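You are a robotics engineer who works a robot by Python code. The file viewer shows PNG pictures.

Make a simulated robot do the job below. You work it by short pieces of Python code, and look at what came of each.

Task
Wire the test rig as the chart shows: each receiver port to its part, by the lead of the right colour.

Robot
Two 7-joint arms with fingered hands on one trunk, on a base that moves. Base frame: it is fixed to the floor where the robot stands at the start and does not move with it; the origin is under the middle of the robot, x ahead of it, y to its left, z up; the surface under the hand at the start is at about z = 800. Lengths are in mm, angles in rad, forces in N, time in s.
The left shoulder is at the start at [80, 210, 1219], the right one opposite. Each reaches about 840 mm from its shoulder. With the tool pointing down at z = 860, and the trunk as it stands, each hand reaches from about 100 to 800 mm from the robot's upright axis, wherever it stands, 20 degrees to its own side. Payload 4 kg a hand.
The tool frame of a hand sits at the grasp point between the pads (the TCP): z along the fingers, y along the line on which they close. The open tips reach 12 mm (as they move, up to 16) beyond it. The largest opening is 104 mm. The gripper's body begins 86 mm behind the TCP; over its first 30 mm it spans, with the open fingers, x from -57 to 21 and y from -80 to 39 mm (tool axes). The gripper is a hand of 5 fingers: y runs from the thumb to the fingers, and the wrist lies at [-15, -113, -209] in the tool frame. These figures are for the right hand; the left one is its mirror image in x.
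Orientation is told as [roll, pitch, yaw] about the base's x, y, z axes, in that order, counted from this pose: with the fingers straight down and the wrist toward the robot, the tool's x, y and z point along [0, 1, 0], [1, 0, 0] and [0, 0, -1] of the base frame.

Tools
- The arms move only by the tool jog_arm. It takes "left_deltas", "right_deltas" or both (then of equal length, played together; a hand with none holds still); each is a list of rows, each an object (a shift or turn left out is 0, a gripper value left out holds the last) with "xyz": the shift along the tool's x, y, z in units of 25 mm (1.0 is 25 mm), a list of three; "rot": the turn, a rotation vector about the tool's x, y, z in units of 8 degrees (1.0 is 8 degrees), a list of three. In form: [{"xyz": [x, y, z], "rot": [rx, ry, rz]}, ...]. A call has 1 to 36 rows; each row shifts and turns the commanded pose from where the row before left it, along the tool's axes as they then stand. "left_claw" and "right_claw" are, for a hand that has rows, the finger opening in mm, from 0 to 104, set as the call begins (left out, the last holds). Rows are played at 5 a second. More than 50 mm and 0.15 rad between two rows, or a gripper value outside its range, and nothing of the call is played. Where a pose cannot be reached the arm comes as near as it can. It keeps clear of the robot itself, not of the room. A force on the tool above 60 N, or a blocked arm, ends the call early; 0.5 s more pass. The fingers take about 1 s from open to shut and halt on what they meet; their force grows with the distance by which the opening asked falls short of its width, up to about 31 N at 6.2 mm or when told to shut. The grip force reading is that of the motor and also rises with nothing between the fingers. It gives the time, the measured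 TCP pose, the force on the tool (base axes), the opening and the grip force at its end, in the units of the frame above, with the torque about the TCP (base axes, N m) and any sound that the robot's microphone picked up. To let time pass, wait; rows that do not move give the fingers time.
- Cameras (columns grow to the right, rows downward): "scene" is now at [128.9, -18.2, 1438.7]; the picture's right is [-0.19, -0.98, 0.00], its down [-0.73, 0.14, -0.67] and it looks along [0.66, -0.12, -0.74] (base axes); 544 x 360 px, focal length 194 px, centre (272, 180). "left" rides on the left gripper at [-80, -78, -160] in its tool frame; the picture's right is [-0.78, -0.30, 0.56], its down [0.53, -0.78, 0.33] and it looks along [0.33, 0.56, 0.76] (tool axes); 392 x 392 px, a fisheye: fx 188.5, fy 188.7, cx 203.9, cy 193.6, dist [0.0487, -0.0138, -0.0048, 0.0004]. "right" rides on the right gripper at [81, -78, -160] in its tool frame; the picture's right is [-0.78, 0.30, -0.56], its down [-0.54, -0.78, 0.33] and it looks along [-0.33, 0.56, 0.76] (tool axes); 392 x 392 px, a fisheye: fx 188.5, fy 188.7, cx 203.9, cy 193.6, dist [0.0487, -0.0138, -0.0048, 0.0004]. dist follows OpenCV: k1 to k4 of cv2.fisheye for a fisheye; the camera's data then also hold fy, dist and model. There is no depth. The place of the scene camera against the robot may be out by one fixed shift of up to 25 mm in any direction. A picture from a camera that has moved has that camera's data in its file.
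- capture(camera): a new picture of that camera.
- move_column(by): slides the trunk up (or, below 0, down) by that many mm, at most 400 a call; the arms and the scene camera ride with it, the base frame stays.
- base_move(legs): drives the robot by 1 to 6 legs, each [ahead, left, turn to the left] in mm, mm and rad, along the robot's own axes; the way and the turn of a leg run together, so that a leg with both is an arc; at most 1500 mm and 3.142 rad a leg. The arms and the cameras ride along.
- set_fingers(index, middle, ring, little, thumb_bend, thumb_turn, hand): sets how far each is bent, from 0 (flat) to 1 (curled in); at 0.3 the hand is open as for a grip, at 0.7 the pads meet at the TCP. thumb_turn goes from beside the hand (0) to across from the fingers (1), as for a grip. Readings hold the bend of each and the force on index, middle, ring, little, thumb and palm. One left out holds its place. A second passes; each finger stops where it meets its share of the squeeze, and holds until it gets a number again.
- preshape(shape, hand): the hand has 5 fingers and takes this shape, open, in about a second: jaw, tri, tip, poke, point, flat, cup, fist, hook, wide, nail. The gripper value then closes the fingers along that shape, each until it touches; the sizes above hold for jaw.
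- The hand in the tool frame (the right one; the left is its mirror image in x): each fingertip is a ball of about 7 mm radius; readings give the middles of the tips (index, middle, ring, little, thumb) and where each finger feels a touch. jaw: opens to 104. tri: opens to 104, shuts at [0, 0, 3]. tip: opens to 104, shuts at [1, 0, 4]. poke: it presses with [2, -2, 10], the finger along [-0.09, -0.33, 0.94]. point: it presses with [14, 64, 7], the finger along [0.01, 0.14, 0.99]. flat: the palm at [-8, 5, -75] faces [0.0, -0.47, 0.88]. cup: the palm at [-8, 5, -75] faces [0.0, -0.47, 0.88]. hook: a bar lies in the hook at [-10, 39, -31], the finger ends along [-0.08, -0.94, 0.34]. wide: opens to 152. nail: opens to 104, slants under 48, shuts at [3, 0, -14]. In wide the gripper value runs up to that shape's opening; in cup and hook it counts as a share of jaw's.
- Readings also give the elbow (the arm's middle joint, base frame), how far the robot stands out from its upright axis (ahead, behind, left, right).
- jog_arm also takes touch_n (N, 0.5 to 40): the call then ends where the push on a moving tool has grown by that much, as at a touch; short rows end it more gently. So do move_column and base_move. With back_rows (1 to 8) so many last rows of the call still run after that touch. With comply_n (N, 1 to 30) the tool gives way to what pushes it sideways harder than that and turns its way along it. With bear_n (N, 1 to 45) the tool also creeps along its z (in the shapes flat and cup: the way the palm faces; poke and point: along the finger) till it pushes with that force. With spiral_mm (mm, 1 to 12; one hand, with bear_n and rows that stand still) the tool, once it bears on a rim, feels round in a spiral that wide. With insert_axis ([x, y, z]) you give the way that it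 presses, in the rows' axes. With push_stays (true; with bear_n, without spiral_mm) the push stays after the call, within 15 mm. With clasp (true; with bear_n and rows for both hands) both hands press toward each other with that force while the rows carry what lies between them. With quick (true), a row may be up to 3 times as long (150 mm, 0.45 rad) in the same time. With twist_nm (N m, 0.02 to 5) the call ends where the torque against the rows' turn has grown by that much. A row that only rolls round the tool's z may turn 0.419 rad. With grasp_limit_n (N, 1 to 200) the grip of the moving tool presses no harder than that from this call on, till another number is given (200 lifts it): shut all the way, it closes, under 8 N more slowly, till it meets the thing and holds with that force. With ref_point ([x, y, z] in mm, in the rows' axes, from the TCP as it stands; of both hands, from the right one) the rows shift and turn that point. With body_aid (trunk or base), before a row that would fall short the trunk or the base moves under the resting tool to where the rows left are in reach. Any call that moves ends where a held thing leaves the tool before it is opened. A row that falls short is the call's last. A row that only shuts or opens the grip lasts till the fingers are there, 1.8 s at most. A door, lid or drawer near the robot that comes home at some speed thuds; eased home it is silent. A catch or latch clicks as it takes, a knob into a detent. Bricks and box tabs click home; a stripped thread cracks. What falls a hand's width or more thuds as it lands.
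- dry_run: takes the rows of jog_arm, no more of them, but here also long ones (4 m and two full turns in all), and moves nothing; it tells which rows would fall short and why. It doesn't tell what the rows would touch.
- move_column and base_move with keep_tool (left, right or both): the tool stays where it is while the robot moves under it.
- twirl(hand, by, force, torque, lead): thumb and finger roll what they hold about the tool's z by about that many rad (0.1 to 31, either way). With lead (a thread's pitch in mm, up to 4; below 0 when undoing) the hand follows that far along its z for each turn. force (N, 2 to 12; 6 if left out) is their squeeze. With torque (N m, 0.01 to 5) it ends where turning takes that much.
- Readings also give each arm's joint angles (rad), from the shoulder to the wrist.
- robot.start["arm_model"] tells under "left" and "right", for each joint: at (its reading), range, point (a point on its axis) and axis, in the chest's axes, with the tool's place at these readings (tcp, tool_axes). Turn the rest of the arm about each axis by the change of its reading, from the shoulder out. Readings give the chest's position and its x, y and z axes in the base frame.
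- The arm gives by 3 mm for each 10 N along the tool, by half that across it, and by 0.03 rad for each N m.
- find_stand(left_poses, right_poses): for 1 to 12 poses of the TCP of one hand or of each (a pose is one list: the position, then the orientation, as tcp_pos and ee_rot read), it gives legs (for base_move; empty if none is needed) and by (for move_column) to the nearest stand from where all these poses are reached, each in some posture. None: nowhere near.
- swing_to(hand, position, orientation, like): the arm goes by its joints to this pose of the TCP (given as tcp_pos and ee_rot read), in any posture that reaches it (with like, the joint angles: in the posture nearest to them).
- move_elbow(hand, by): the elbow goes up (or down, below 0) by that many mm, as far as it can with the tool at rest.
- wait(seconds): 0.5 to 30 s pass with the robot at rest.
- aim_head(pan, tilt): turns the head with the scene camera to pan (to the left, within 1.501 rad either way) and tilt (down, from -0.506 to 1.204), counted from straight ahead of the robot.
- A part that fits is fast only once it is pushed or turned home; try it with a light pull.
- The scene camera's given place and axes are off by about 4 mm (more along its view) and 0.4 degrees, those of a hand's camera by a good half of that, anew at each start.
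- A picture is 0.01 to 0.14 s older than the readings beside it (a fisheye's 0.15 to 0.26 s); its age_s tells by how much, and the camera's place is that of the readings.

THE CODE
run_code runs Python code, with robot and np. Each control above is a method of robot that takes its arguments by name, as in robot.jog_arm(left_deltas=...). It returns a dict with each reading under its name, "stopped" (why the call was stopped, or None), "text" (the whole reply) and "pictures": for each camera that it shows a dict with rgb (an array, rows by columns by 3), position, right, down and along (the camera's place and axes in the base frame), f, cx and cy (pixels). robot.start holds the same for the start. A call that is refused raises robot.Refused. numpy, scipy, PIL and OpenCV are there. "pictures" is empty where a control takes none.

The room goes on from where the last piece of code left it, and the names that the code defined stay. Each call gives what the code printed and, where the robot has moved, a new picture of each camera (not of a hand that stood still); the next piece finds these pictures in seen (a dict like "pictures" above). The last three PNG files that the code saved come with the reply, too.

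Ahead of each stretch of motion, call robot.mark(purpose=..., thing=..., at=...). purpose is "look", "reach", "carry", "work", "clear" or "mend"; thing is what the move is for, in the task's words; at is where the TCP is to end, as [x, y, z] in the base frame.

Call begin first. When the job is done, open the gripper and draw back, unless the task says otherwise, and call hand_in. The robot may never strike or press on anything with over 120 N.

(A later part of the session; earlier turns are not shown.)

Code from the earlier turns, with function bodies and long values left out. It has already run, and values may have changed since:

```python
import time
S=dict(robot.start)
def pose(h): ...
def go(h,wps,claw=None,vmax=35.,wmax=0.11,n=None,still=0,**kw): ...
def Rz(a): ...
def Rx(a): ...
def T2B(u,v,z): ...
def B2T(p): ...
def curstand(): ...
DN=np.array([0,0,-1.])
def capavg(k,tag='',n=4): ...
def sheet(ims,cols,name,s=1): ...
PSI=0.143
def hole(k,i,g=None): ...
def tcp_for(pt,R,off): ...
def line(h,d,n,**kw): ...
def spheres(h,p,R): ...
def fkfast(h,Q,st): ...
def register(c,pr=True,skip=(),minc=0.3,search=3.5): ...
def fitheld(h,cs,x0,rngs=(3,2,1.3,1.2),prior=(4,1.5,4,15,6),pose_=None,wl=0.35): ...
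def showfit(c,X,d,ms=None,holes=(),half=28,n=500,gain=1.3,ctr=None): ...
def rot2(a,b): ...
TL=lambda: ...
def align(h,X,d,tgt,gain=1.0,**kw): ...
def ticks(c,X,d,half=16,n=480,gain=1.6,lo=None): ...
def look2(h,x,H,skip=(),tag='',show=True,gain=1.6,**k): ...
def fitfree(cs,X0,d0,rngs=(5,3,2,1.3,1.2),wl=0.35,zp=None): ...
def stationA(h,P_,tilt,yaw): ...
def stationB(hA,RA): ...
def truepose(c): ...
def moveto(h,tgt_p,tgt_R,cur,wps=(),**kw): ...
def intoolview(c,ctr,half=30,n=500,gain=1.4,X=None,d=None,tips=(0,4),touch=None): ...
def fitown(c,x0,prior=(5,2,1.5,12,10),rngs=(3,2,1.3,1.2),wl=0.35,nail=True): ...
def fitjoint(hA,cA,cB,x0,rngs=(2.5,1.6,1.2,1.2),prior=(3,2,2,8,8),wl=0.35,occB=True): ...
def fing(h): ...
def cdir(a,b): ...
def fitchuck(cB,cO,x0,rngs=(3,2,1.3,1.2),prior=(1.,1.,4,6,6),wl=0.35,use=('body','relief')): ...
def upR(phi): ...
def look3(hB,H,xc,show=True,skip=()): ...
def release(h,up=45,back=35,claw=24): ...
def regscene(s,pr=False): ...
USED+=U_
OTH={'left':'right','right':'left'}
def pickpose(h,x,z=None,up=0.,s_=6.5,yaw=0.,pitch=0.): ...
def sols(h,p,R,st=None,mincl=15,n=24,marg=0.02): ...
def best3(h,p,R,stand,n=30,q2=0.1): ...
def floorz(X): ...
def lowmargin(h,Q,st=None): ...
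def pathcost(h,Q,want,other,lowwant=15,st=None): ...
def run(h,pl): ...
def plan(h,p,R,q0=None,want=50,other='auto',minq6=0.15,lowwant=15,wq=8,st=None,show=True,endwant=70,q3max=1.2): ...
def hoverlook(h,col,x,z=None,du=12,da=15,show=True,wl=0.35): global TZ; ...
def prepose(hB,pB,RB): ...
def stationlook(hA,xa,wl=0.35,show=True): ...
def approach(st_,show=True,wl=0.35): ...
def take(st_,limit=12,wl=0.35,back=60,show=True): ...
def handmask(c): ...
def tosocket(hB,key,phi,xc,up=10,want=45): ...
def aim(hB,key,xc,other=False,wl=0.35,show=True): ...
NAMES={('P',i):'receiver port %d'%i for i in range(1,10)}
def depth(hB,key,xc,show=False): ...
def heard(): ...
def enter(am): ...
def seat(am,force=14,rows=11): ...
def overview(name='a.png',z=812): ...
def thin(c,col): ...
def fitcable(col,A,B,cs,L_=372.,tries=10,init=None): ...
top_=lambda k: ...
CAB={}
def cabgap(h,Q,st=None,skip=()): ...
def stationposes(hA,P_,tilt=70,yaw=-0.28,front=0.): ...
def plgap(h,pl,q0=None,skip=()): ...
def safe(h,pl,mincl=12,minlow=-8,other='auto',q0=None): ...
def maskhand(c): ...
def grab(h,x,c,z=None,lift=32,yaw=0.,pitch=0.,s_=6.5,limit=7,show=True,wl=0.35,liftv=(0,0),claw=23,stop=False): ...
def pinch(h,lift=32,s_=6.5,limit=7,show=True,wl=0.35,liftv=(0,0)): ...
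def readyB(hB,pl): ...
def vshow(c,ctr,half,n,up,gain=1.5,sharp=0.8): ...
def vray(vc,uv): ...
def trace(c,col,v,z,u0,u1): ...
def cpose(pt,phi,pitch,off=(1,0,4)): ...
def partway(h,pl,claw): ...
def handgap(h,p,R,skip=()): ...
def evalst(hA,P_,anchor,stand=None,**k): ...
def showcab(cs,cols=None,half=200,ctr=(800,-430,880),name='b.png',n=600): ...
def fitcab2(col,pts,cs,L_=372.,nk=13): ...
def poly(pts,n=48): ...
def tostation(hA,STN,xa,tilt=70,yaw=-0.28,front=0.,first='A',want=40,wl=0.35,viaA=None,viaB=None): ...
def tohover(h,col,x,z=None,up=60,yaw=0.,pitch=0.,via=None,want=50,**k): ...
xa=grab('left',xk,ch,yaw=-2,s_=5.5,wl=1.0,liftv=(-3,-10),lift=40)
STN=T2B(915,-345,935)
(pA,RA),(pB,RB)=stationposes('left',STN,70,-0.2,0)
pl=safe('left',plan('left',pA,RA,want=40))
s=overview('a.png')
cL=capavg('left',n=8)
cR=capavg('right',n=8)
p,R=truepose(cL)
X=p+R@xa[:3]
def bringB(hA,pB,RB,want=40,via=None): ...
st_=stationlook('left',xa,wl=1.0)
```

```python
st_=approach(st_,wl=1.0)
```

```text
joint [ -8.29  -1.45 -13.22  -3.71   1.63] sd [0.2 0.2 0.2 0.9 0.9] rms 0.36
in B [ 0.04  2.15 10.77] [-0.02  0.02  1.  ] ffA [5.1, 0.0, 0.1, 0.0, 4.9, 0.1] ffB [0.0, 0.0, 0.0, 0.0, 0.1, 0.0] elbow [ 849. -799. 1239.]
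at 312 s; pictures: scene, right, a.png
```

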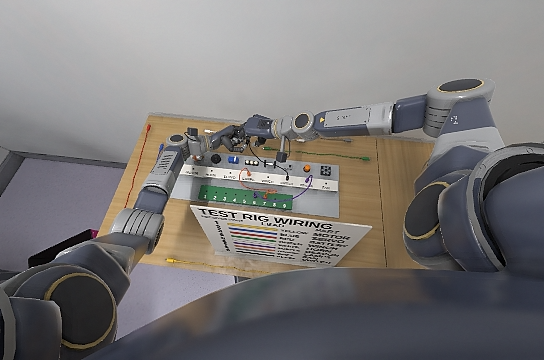

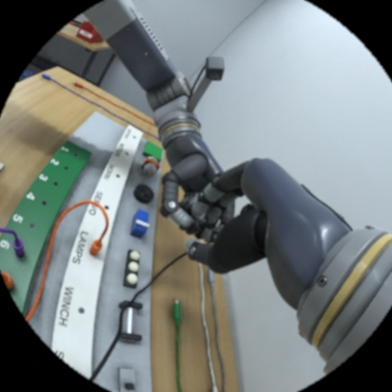

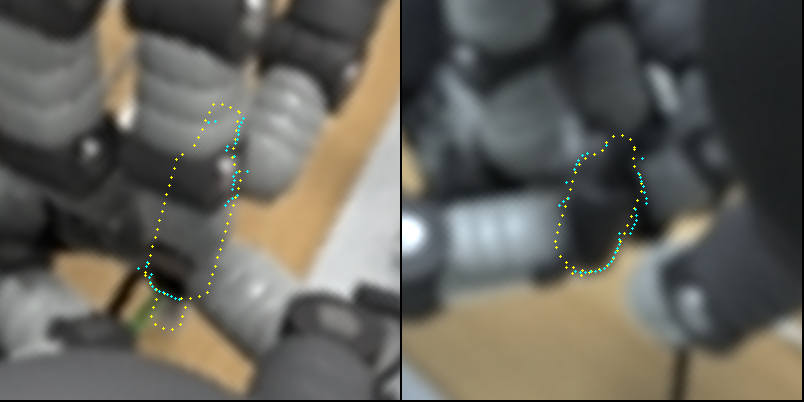

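```python
xc=take(st_,wl=1.0)
```

```text
err [0.2  0.18 0.28]
right tips [9.8, 8.6, 4.5] [-9.1, 7.8, 4.3] [0.4, -8.9, 1.5] touch [[6.2, 6.2, 6.2], [-7.1, 6.3, 6.9], None, None, [-0.1, -4.7, 3.5]] ff [6.0, 7.8, 0.0, 0.0, 9.6, 0.1] w 3.8 gf 11.7 F [-0.07, 1.62, 2.25]
right tips [9.8, 8.6, 4.5] [-9.5, 7.1, 4.1] [0.4, -8.9, 1.5] touch [[6.7, 4.7, 3.8], [-5.5, 5.1, 3.8], None, None, [-0.2, -3.1, 3.1]] ff [6.3, 6.7, 0.1, 0.0, 10.8, 0.0] w 3.5 gf 12.5 F [-0.1, 0.1, -0.5]
chuck [-0.24  0.79 10.3  -2.27 -6.05] sd [0.2 0.2 0.3 1.5 1.7] rms 0.21 tip in tool [-1.03 -1.32 30.17]
at 318 s; pictures: scene, right, left, b.png
```

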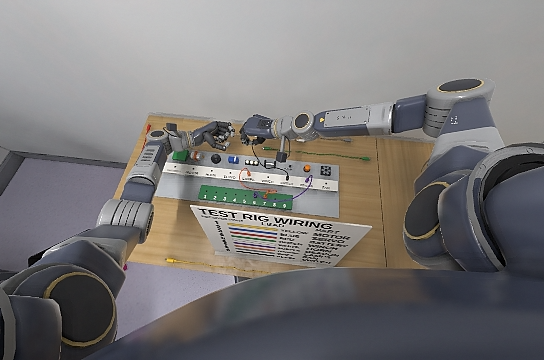

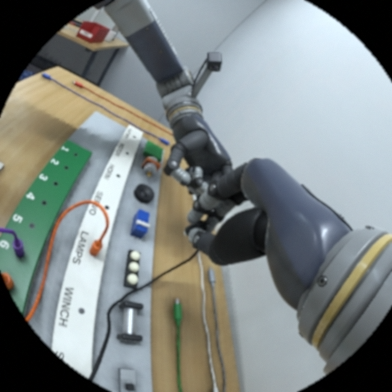

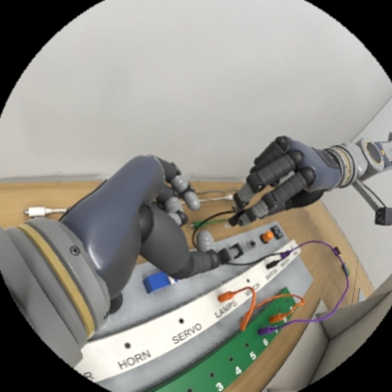

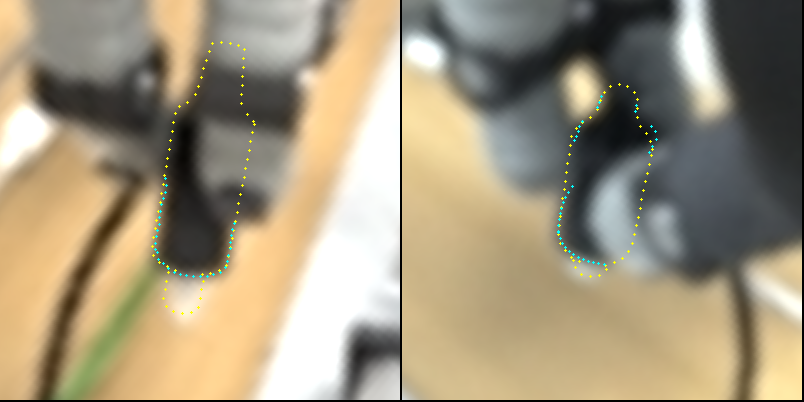

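```python
def cabgap(h,Q,st=None,skip=(),held=False,each=False):
    p,R,pts=fkfast(h,np.atleast_2d(Q),st or curstand()); c0,r0=spheres(h,np.zeros(3),np.eye(3))
    if S[h+'_shape']=='tri' and S[h+'_finger forces'][4]>2: c0=np.vstack([c0,[[0,0,16],[0,0,27]]]); r0=np.r_[r0,6,4]; c0[6:8,1]*=0.5
    X=p[:,None]+np.einsum('nij,kj->nki',R,c0); D={k:(np.linalg.norm(X[:,:,None]-v[None,None],axis=3)-r0[None,:,None]).min((1,2)) for k,v in CAB.items() if k not in skip}
    if each: return D
    return np.min(list(D.values()),0) if D else np.full(len(p),999.)
def plgap(h,pl,q0=None,skip=(),n=8):
    q=np.array(S[h+'_joint angles']) if q0 is None else q0; t=np.linspace(0,1,n+1)[1:,None]; Q=[q[None]]
    for _,_,q1 in pl: Q.append(q+(q1-q)*t); q=q1
    for k,v in cabgap(h,np.vstack(Q),skip=skip,each=True).items():
        if v.min()<30: print('   gap',k,v.round().astype(int))
CAB['bstub']=poly([('S',7),(838,-500,885),(858,-480,893),(880,-455,865)],16)
hB='right'; key=('P',9); tipc=xc[:3]+TL()*cdir(*xc[3:]); H=hole(*key)
def tiltR(phi,xc):
    """upright for the plug itself"""
    R=upR(phi); return rot2(R@cdir(*xc[3:]),DN)@R
for phi in(135,150):
    Rf=tiltR(phi,xc); pf=tcp_for(H+[0,0,10],Rf,tipc); print(phi)
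    pl=plan(hB,pf,Rf,want=40); plgap(hB,pl)
    pl1=plan(hB,T2B(800,-505,925),upR(phi-15),want=40); plgap(hB,pl1); pl2=plan(hB,pf,Rf,q0=pl1[-1][2],want=40); plgap(hB,pl2,q0=pl1[-1][2])
```

```text
135
direct q [ 0.8   1.19 -2.29  1.54 -1.01  0.74  1.44] E [ 834. -823. 1240.] cl [ 46.  54.  73.  92. 111. 135. 134. 135.] low [66. 52. 39. 27. 16.  7. -1. -7.] [[884.0, -365.0, 929.0], [847.0, -391.0, 908.0], [812.0, -424.0, 890.0], [780.0, -462.0, 875.0]]
   gap purple [120 101  84  69  58  44  25  26  13]
   gap orange [84 58 37 33 49 38 13 -2 23]
   gap bstub [82 64 46 33 23 18 20 30 48]
direct q [ 0.75  1.52 -2.36  1.73 -0.81  0.46  1.65] E [ 857. -814. 1340.] cl [ 46.  56.  74.  95. 119. 131. 128. 125.] low [66. 64. 61. 59. 57. 55. 55. 56.] [[892.0, -365.0, 941.0], [867.0, -391.0, 935.0], [843.0, -424.0, 930.0], [821.0, -462.0, 927.0]]
direct q [ 0.71  1.28 -2.39  1.54 -0.79  0.65  1.33] E [ 853. -802. 1267.] cl [125. 127. 128. 130. 132. 133. 134. 135.] low [56. 46. 37. 28. 19. 10.  2. -7.] [[795.0, -504.0, 917.0], [786.0, -504.0, 903.0], [775.0, -504.0, 890.0], [763.0, -504.0, 878.0]]
   gap purple [36 33 30 30 23 18 14 13 13]
   gap orange [58 51 45 39 33 28 25 25 23]
150
direct q [ 0.7   1.16 -2.21  1.45 -1.05  0.95  1.32] E [ 844. -796. 1232.] cl [ 46.  51.  74.  86. 109. 140. 143. 138.] low [66. 52. 38. 26. 15.  5. -2. -7.] [[881.0, -361.0, 928.0], [841.0, -384.0, 907.0], [805.0, -417.0, 888.0], [774.0, -457.0, 874.0]]
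   gap purple [120 102  84  69  58  32  14  23  10]
   gap orange [84 55 30 25 45 32  8  1 21]
   gap bstub [82 65 50 38 29 24 21 24 36]
direct q [ 0.68  1.51 -2.32  1.64 -0.78  0.67  1.44] E [ 865. -797. 1334.] cl [ 46.  54.  73.  96. 114. 134. 144. 143.] low [66. 62. 59. 56. 53. 52. 53. 56.] [[890.0, -364.0, 939.0], [863.0, -389.0, 932.0], [838.0, -422.0, 926.0], [818.0, -461.0, 924.0]]
direct q [ 0.58  1.29 -2.37  1.45 -0.77  0.81  1.18] E [ 868. -765. 1271.] cl [143. 144. 145. 146. 148. 150. 147. 138.] low [56. 47. 38. 29. 20. 11.  2. -7.] [[795.0, -504.0, 917.0], [785.0, -503.0, 904.0], [775.0, -503.0, 891.0], [763.0, -503.0, 878.0]]
   gap purple [47 44 37 31 25 22 21 16 10]
   gap orange [58 50 44 38 33 28 26 27 21]
at 318 s; pictures: none, as the robot has not moved
```

```python
def tosocket(hB,key,phi,xc,up=10,want=45,via=None,other=False,wl=0.35):
    tipc=xc[:3]+TL()*cdir(*xc[3:]); R=tiltR(phi,xc); H=hole(*key)
    robot.mark(purpose='carry',thing='the plug to '+NAMES[key],at=list(tcp_for(H,R,tipc)))
    pl=[]
    for v in via or []: pl+=plan(hB,T2B(*v[:3]),upR(v[3]),q0=pl[-1][2] if pl else None,want=want)
    pl+=plan(hB,tcp_for(H+[0,0,up],R,tipc),R,q0=pl[-1][2] if pl else None,want=want); plgap(hB,pl)
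    run(hB,safe(hB,pl)); fing(hB)
    return aim(hB,key,xc,other=other,wl=wl)
am=tosocket('right',('P',9),138,xc,want=40,via=[(795,-500,915,125)],other=True,wl=1.0)
```

```text
direct q [ 0.71  1.49 -2.36  1.68 -0.82  0.51  1.59] E [ 862. -804. 1329.] cl [ 46.  54.  73.  93. 113. 131. 132. 131.] low [66. 62. 57. 53. 50. 47. 46. 46.] [[890.0, -364.0, 938.0], [863.0, -389.0, 930.0], [838.0, -420.0, 923.0], [815.0, -457.0, 918.0]]
direct q [ 0.7   1.27 -2.37  1.52 -0.81  0.69  1.31] E [ 855. -797. 1265.] cl [131. 133. 134. 136. 138. 139. 140. 138.] low [46. 38. 30. 23. 15.  8.  0. -7.] [[791.0, -500.0, 908.0], [782.0, -501.0, 897.0], [772.0, -502.0, 886.0], [762.0, -503.0, 875.0]]
   gap purple [120 110 101  94  89  86  71  60  39  36  35  29  25  21  18  17  12]
   gap orange [84 66 53 48 55 72 58 45 47 42 37 32 27 24 24 25 22]
right at [ 748.9 -504.5  864.2] elbow [ 855. -803. 1260.] dq 0.07 []
right tips [9.8, 8.6, 4.5] [-10.7, 5.8, 3.7] [-0.3, -7.8, 2.5] touch [[5.3, 4.8, 4.0], [-4.8, 5.2, 4.2], None, None, [-0.2, -2.7, 3.4]] ff [6.5, 6.9, 0.1, 0.0, 10.6, 0.0] w 3.5 gf 11.5 F [0.1, -0.1, 0.1]
right holes ['S6'] err [0.05] shift [ 0.4 -0.9  0.3] [ 1.   0.3 -0.4]
chuck [-1.1   1.53 10.64  1.09 -7.37] sd [0.4 0.4 0.7 1.6 1.8] rms 0.37 tip in tool [-0.72 -1.04 30.47]
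tip-hole: kept [-2.33  1.58  9.69] refit [-2.78  1.55  9.44] axis [-0.02 -0.06 -1.  ] hole seen off [-0.04 -0.7  -0.  ] 0.51
at 320 s; pictures: scene, right, a.png
```

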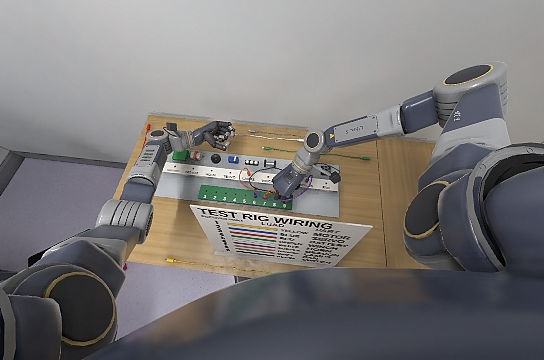

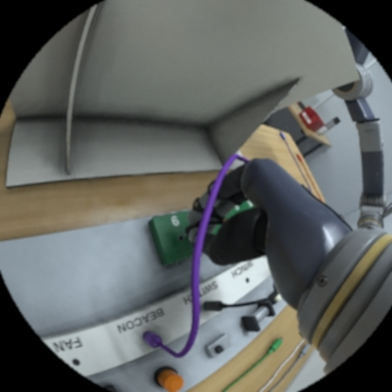

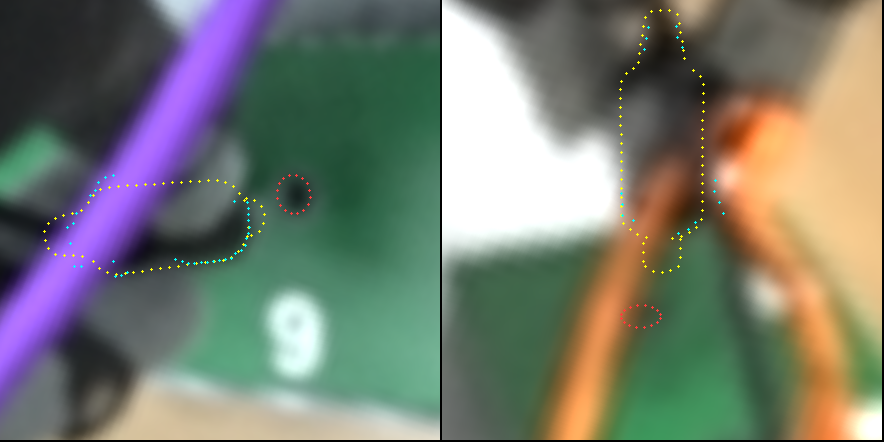

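```python
am['err']=T2B(-2.5,2.0,9.6); am['xc']=xc; t=enter(am)
if t[2]<-1.5: ok,t=seat(am)
fing('right')
```

```text
tip-hole [ 0.25 -0.75 -3.04] holes 1 F [0.7, -0.1, -0.1] ff [7.0, 7.9, 0.0, 0.0, 10.8, 0.1] [] | stopped in row 6 (right hand): the force on the tool changed by as much as was asked; the commanded pose now lies on the row's line, as far along as the tool got
tip-hole [  0.1   -0.37 -10.79] holes 1 F [1.28, -1.14, 10.48] ff [9.5, 7.9, 0.0, 0.0, 13.7, 0.0] ['heard: snap'] | None
right tips [9.4, 7.7, 5.4] [-9.8, 4.0, 2.8] [-0.1, -6.3, 2.4] touch [[6.0, 5.2, 4.4], [-5.0, 3.9, 2.9], None, None, [1.2, -2.5, 2.0]] ff [9.5, 7.9, 0.0, 0.0, 13.7, 0.0] w 3.0 gf 12.3 F [1.28, -1.14, 10.48]
at 326 s; pictures: scene, right
```

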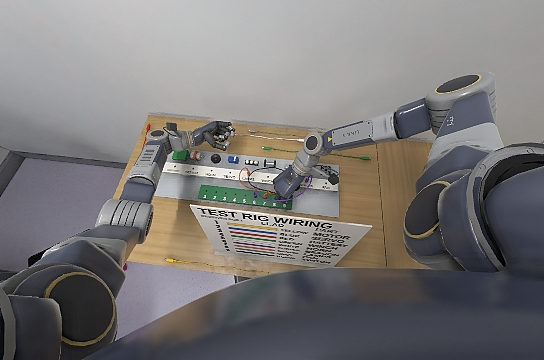

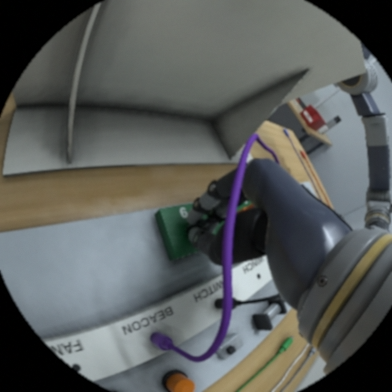

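```python
USED.append(('P',9)); release('right',up=60,back=40); s=overview('a.png')
cL=capavg('left'); register(cL,pr=False); cR=capavg('right'); register(cR,pr=False); showcab([s,cL,cR],['x'],half=170,ctr=(810,-440,860))
```

```text
at 329 s; pictures: scene, right, a.png, b.png
```

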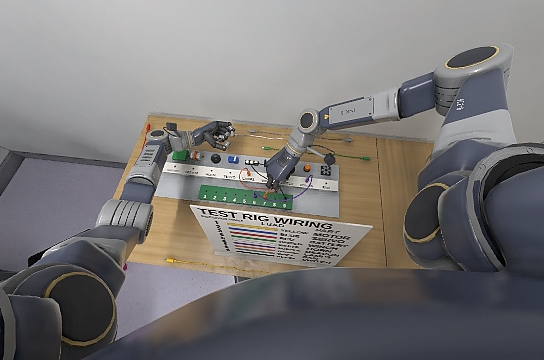

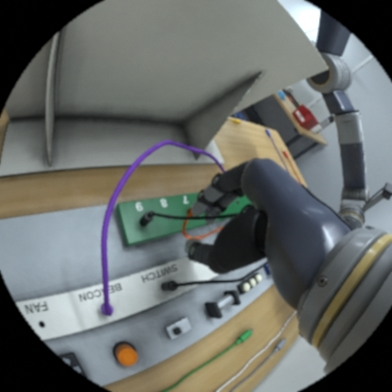

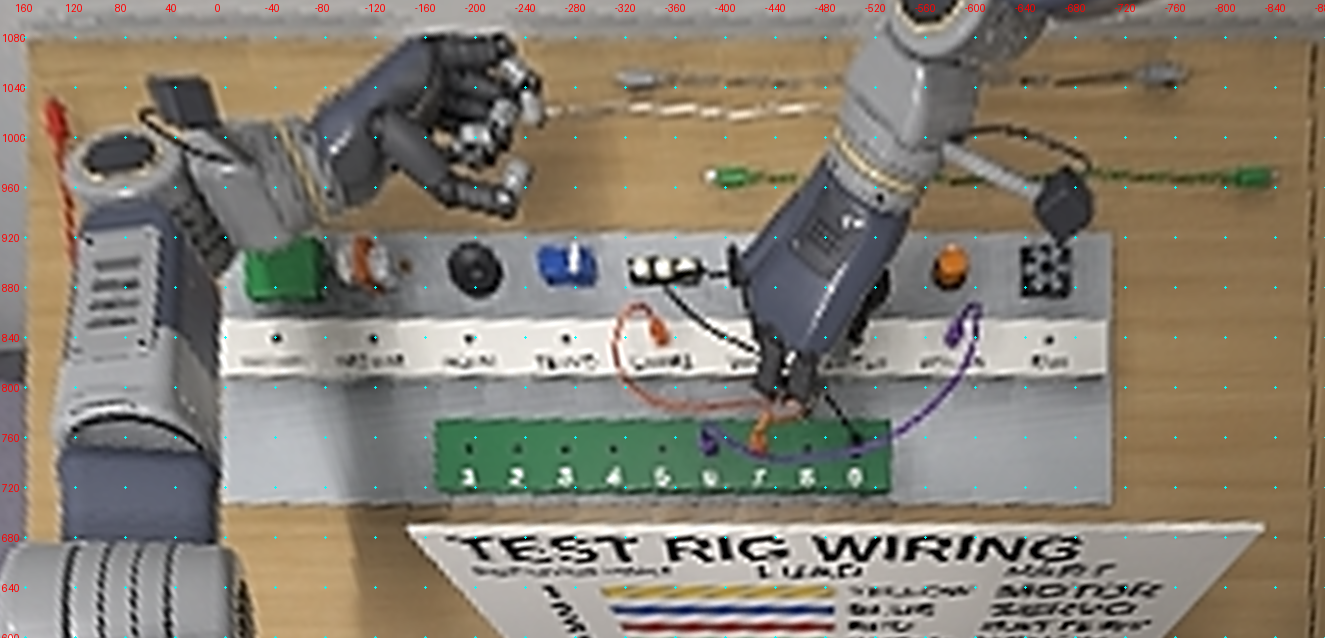

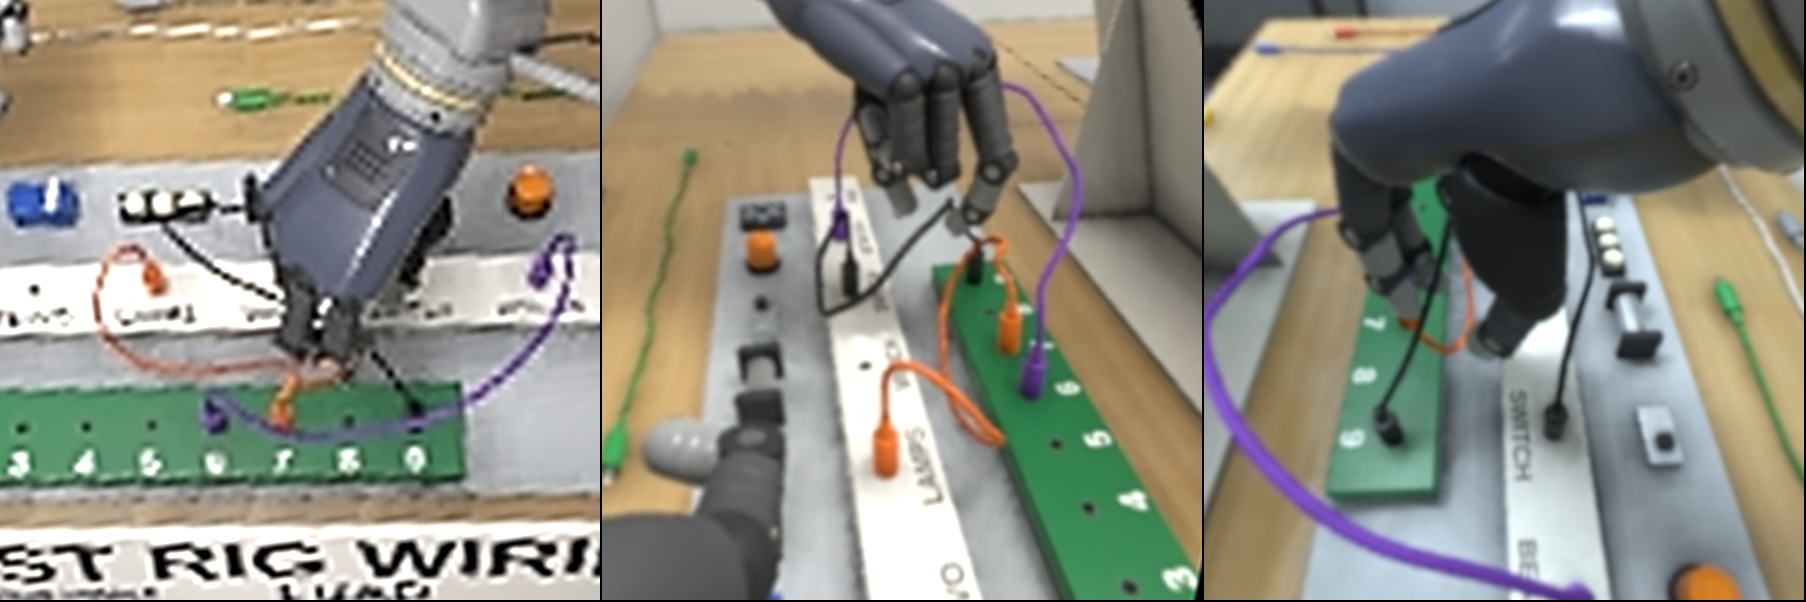

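```python
p,R=pose('right'); robot.mark(purpose='clear',thing='the black lead',at=list(T2B(985,-590,960)))
go('right',[(p+T2B(6,6,28),R)],claw=60,n=4,still=1); time.sleep(0.4)
s=capavg('scene'); regscene(s); cL=capavg('left'); register(cL,pr=False); cR=capavg('right'); register(cR,pr=False); showcab([s,cL,cR],['x'],half=170,ctr=(810,-440,860))
```

```text
at 330 s; pictures: scene, right, b.png
```

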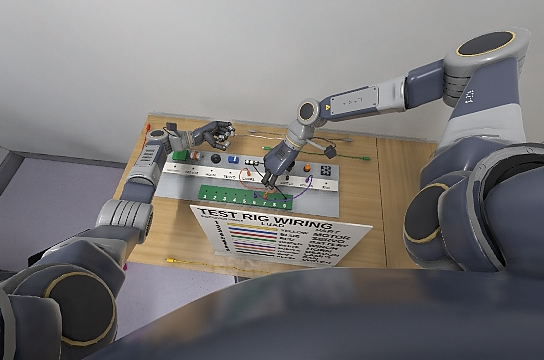

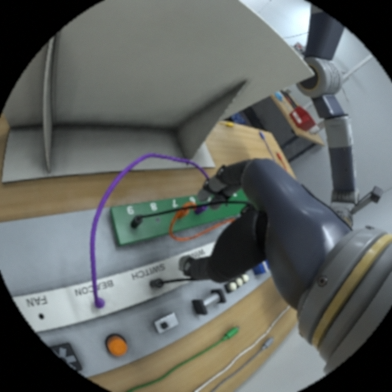

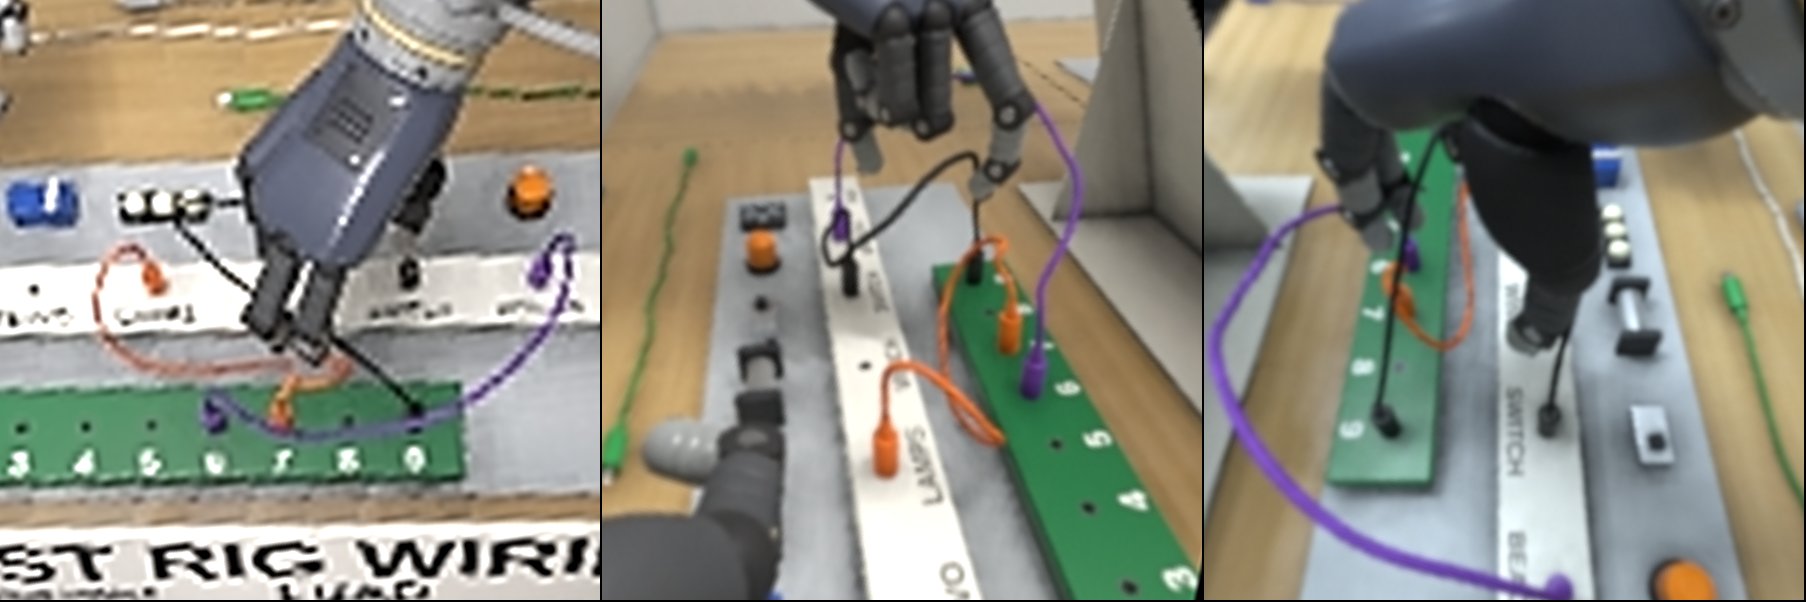

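```python
r=line('right',T2B(0,4,48),3,touch_n=3); print(r['stopped']); time.sleep(0.5)
s=capavg('scene'); regscene(s); cL=capavg('left'); register(cL,pr=False); cR=capavg('right'); register(cR,pr=False); showcab([s,cL,cR],['x'],half=190,ctr=(810,-440,890))
```

```text
None
at 333 s; pictures: scene, right, b.png
```

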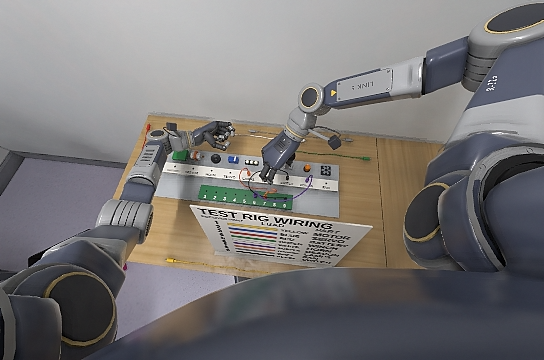

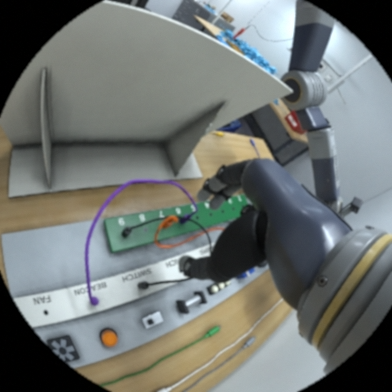

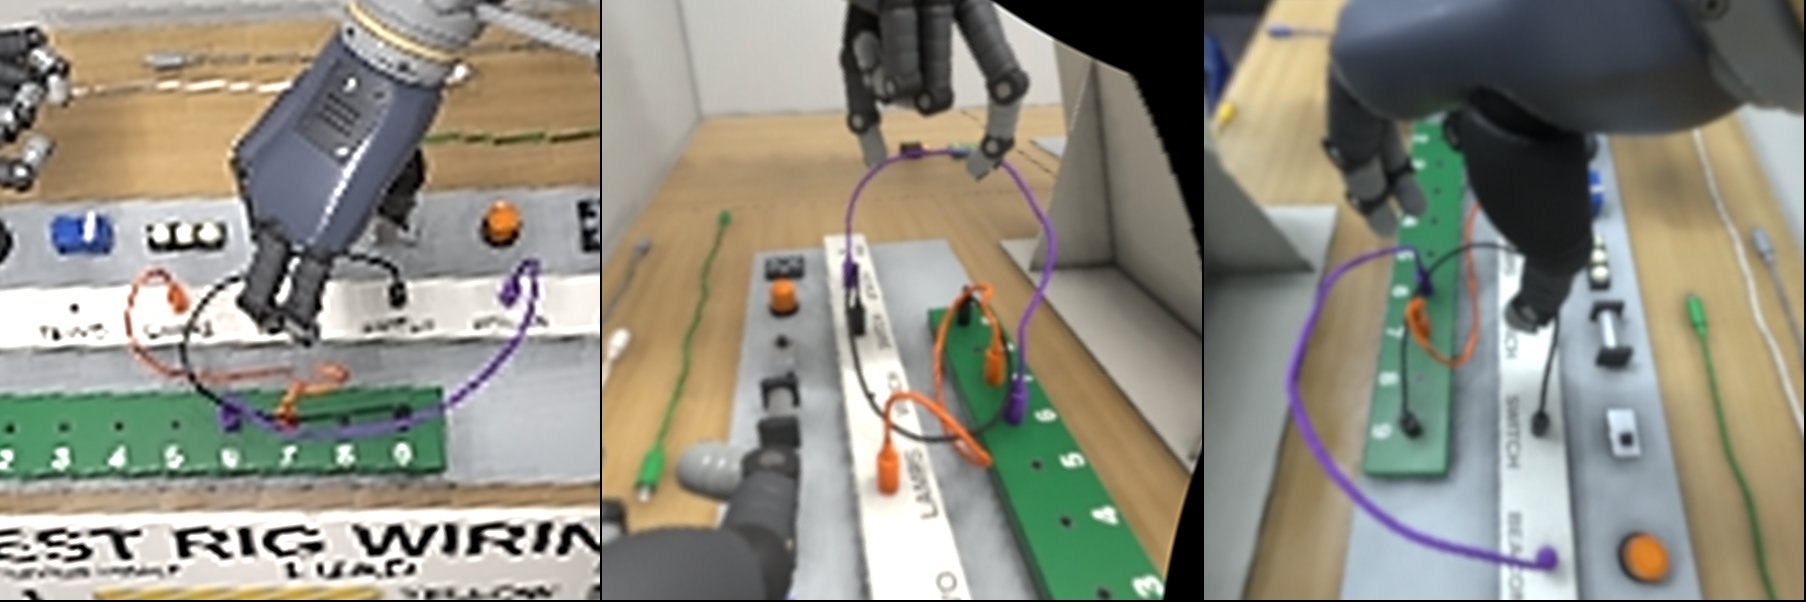

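```python
CAB.pop('bstub'); CAB['black']=poly([('P',9),(743,-470,853),(738,-430,848),(757,-385,840),(795,-364,838),(828,-385,845),(840,-430,862),(841,-475,885),(836,-498,882),('S',7)])
showcab([s,cL,cR],['black'],half=190,ctr=(810,-440,890),name='c.png')
STN=T2B(945,-425,935); (pA,RA),(pB,RB)=stationposes('left',STN,70,-0.17,0); pre=prepose('right',pB,RB); print(B2T(pre[0]))
wait_=(pre[0]+T2B(0,-150,0),pre[1]); robot.mark(purpose='reach',thing='the green plug, to take it from the other hand',at=list(pB))
pl=safe('right',plan('right',*wait_,want=40)); plgap('right',pl); partway('right',pl,24); run('right',safe('right',pl))
xk,ch=tohover('left','green',(971,-402,90),yaw=-3)
```

```text
[ 991.32 -450.73  956.82]
direct q [ 1.23  1.29 -2.05  1.27 -0.46  0.77  1.37] E [ 756. -919. 1265.] cl [134. 113.  94.  79.  68.  60.  56.  53.] low [106. 103. 100.  97.  94. 102. 131. 126.] [[816.0, -473.0, 976.0], [862.0, -487.0, 972.0], [909.0, -513.0, 968.0], [954.0, -551.0, 964.0]]
right at [ 991.2 -600.3  957.3] elbow [ 755. -920. 1264.] dq 0.03 []
via [ 0.17  1.09 -1.57  0.94  1.32 -0.94  0.3 ] q [-0.04  1.24 -2.17  1.03  0.69 -0.59  1.45] E [ 719. -185. 1251.] cl [66. 71. 82. 92. 87. 83. 76. 75.] low [41. 61. 55. 52. 40. 38. 24. 12.] [[918.0, -313.0, 925.0], [928.0, -348.0, 907.0], [944.0, -369.0, 902.0], [960.0, -370.0, 872.0], [973.0, -385.0, 858.0]]
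left at [ 971.4 -393.2  852.1] elbow [ 709. -170. 1228.] dq 0.11 []
green search [ 971.  -403.5   90. ] 0.95 fit [ 971.76 -402.8    90.75] 0.15
at 340 s; pictures: scene, right, left, c.png, a.png
```

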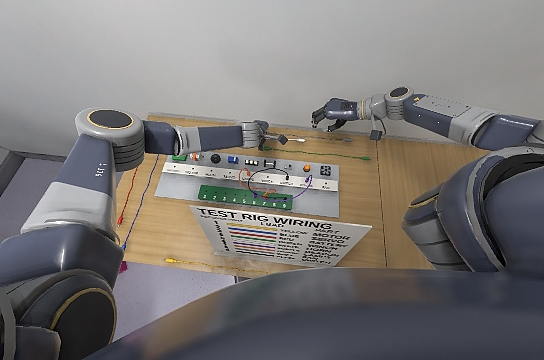

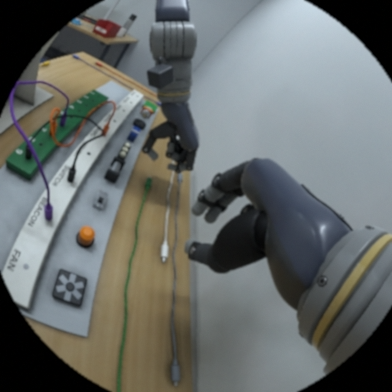

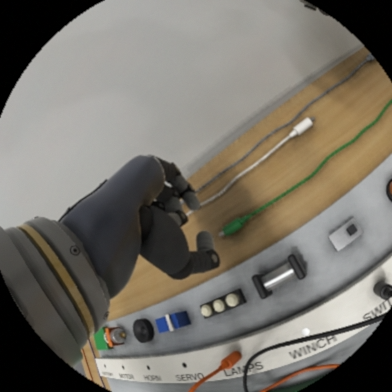

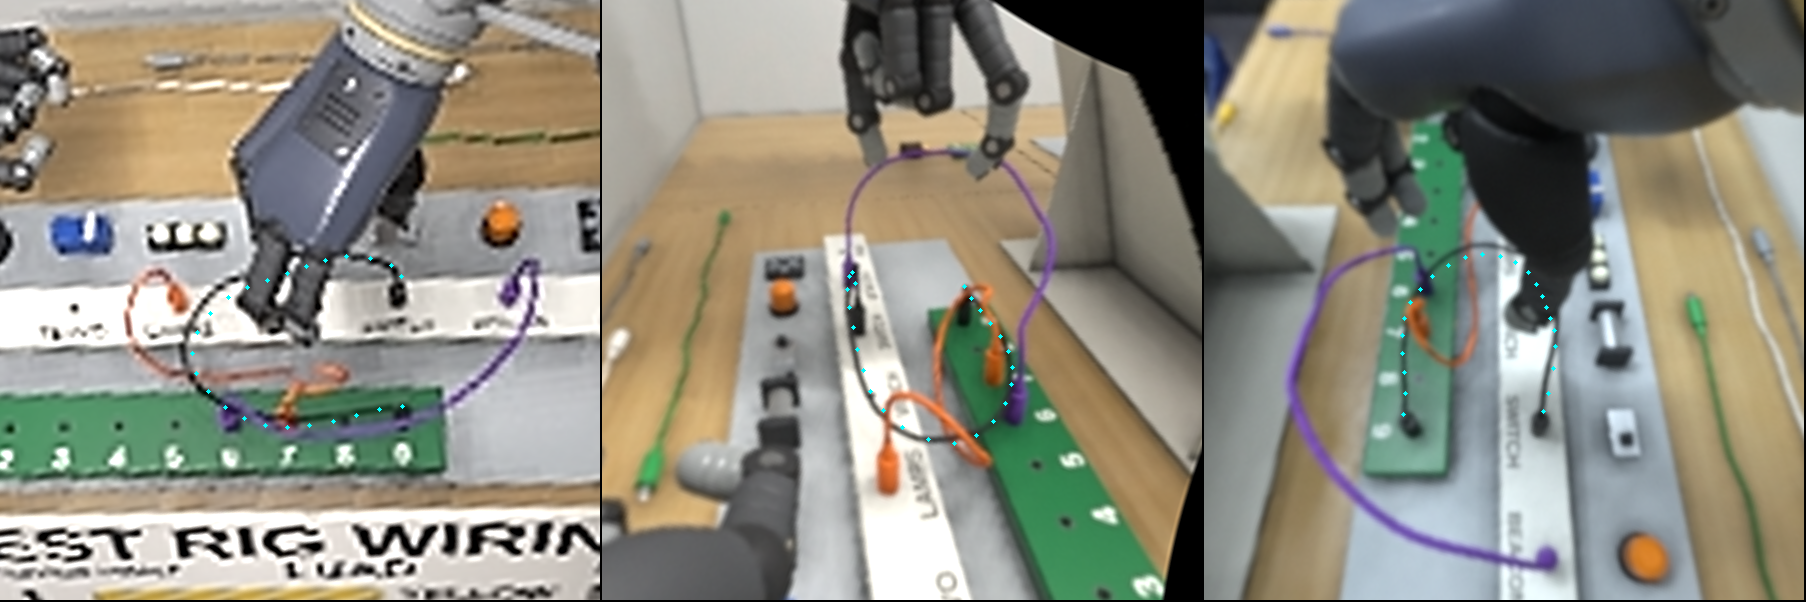

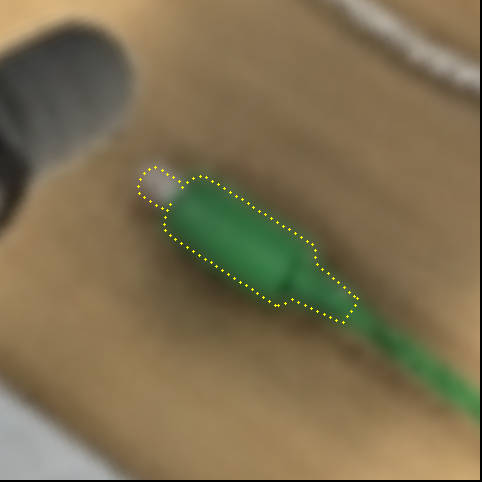

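```python
xa=grab('left',xk,ch,yaw=-3,s_=6.2,liftv=(-3,-8),lift=40)
robot.mark(purpose='carry',thing='the green plug, to the other hand',at=list(pA)); pl=plan('left',pA,RA,want=40); plgap('left',pl)
evalst('left',(945,-425,935),T2B(971,-798,807),tilt=70,yaw=-0.17)
```

```text
down [ 993.21 -396.01  808.41  954.98 -393.89  810.19] [0.0, 0.1, 0.0, 0.0, 2.2, 0.1] [0.53, 0.38, 2.26]
shut [10.2, 0.0, 0.1, 0.1, 8.1, 0.0] 7.6
left tips [-3.3, 8.5, -14.4]  [-1.9, -13.1, -16.0] touch [[-3.5, 5.3, -13.5], None, None, None, [-2.5, -6.9, -13.6]] ff [5.9, 0.0, 0.0, 0.0, 5.9, 0.1] w 7.2 gf 7.5 F [0.0, 0.2, -0.3]
own [ -8.29  -1.13 -10.95  -3.88  -1.15] sd [0.7 0.8 1.4 5.9 3.4] rms 0.14
direct q [ 0.23  0.94 -1.93  0.65  0.14  0.81  2.22] E [ 649. -137. 1168.] cl [83. 66. 56. 52. 54. 63. 67. 57.] low [-8. -1. 25. 42. 49. 45. 47. 44.] [[985.0, -418.0, 840.0], [999.0, -437.0, 855.0], [997.0, -447.0, 877.0], [978.0, -446.0, 900.0]]
(945, -425, 935) {'tilt': 70, 'yaw': -0.17} clA 56 clB 105 58 gapA 72 gapB 105 142 need 492 wallB 56
at 348 s; pictures: scene, left, b.png
```

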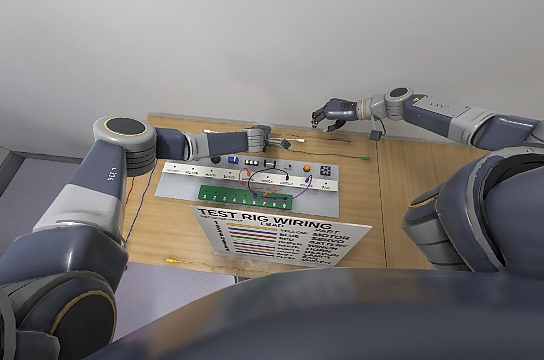

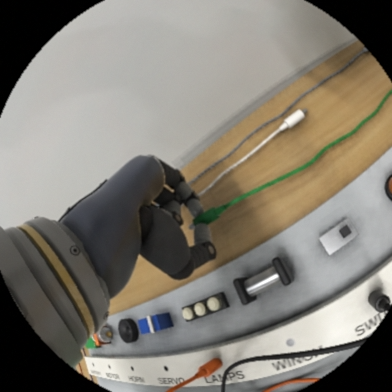

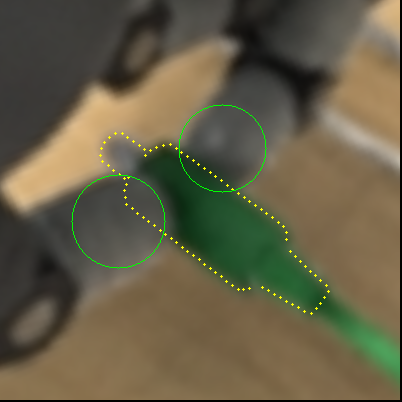

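```python
run('left',safe('left',pl)); fing('left'); bringB('left',pB,RB); st_=stationlook('left',xa)
```

```text
left at [ 944.9 -436.9  921.2] elbow [ 645. -127. 1167.] dq 0.05 []
left tips [-3.3, 8.5, -14.4]  [-1.9, -13.1, -16.0] touch [[-4.2, 4.1, -13.0], None, None, None, [-2.3, -6.8, -14.2]] ff [5.6, 0.0, 0.0, 0.1, 5.7, 0.0] w 7.1 gf 6.8 F [-0.7, 0.9, -0.4]
direct q [ 0.87  1.29 -2.06  1.31 -0.41  0.43  1.54] E [ 829. -844. 1264.] cl [59. 55. 52. 50. 49. 49. 45. 32.] low [127. 127. 127. 126. 126. 126. 126. 126.] [[991.0, -579.0, 959.0], [995.0, -547.0, 958.0], [997.0, -515.0, 958.0], [996.0, -482.0, 958.0]]
right at [ 990.6 -451.5  957. ] elbow [ 830. -850. 1266.] dq 0.04 []
own [ -8.78  -1.47 -11.38  -7.47  -1.44] sd [0.5 0.5 1.  6.2 3.4] rms 0.09
joint [ -9.6   -2.16 -12.83  -2.99   1.38] sd [0.2 0.1 0.1 0.9 0.6] rms 0.20
holes 3 3 in B [49.75  6.35 25.88] [-0.02  0.06  1.  ]
at 352 s; pictures: scene, right, left, a.png
```

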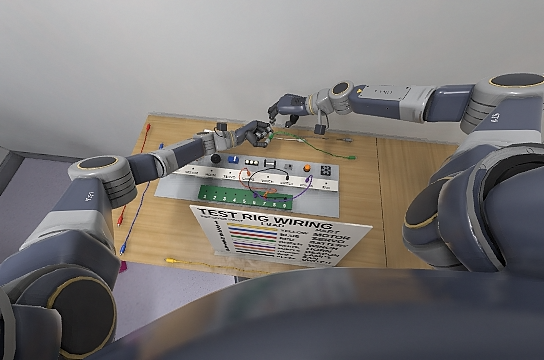

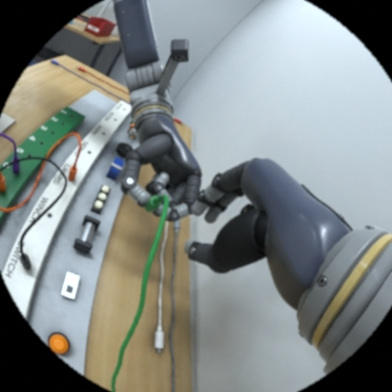

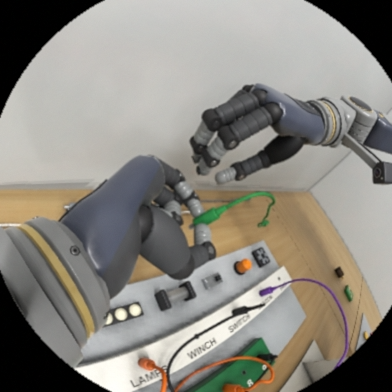

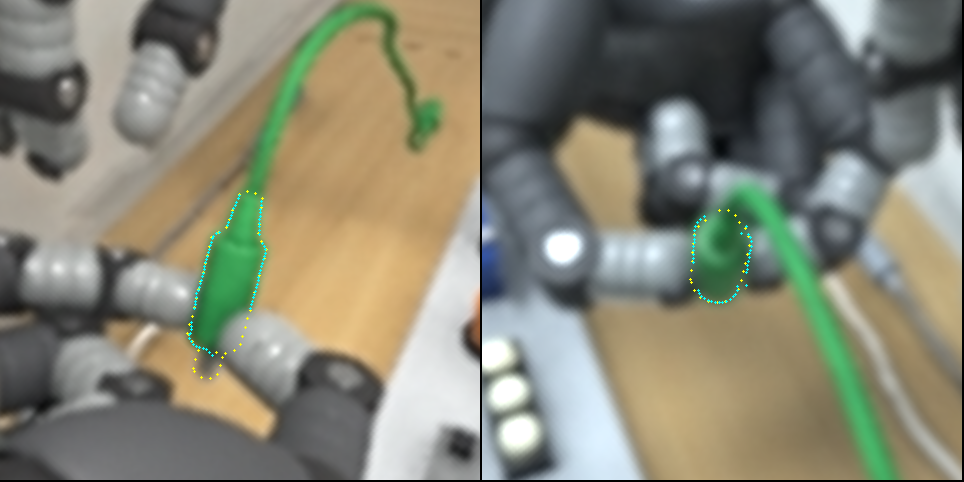

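```python
st_=approach(st_); xc=take(st_); s=overview('c.png')
```

```text
joint [ -9.47  -2.84 -12.08  -4.5    1.76] sd [0.2 0.1 0.1 0.7 0.7] rms 0.32
in B [ 0.72  0.83 10.95] [-0.01  0.02  1.  ] ffA [5.9, 0.1, 0.2, 0.1, 6.0, 0.0] ffB [0.1, 0.0, 0.0, 0.1, 0.0, 0.0] elbow [ 807. -862. 1236.]
err [ 0.77 -1.12  0.45]
right tips [9.0, 10.8, 5.3] [-9.2, 9.4, 4.4] [-0.6, -8.0, 2.9] touch [[5.1, 7.7, 5.3], [-5.3, 7.4, 3.6], None, None, [-0.1, -1.9, 4.8]] ff [5.9, 4.3, 0.1, 0.0, 8.9, 0.1] w 1.2 gf 8.5 F [0.12, -0.44, 0.81]
right tips [9.0, 10.8, 5.3] [-9.2, 9.4, 4.4] [0.0, -6.8, 2.3] touch [[5.6, 7.4, 5.8], [-3.5, 7.1, 4.9], None, None, [0.9, -1.8, 3.9]] ff [5.8, 4.6, 0.0, 0.0, 8.4, 0.0] w 1.1 gf 8.1 F [-0.4, 0.0, 0.6]
chuck [ 0.28  2.26 10.31 -5.5  -3.46] sd [0.2 0.3 0.2 1.5 1.9] rms 0.14 tip in tool [-1.63  1.06 30.18]
at 360 s; pictures: scene, right, left, a.png, b.png, c.png
```

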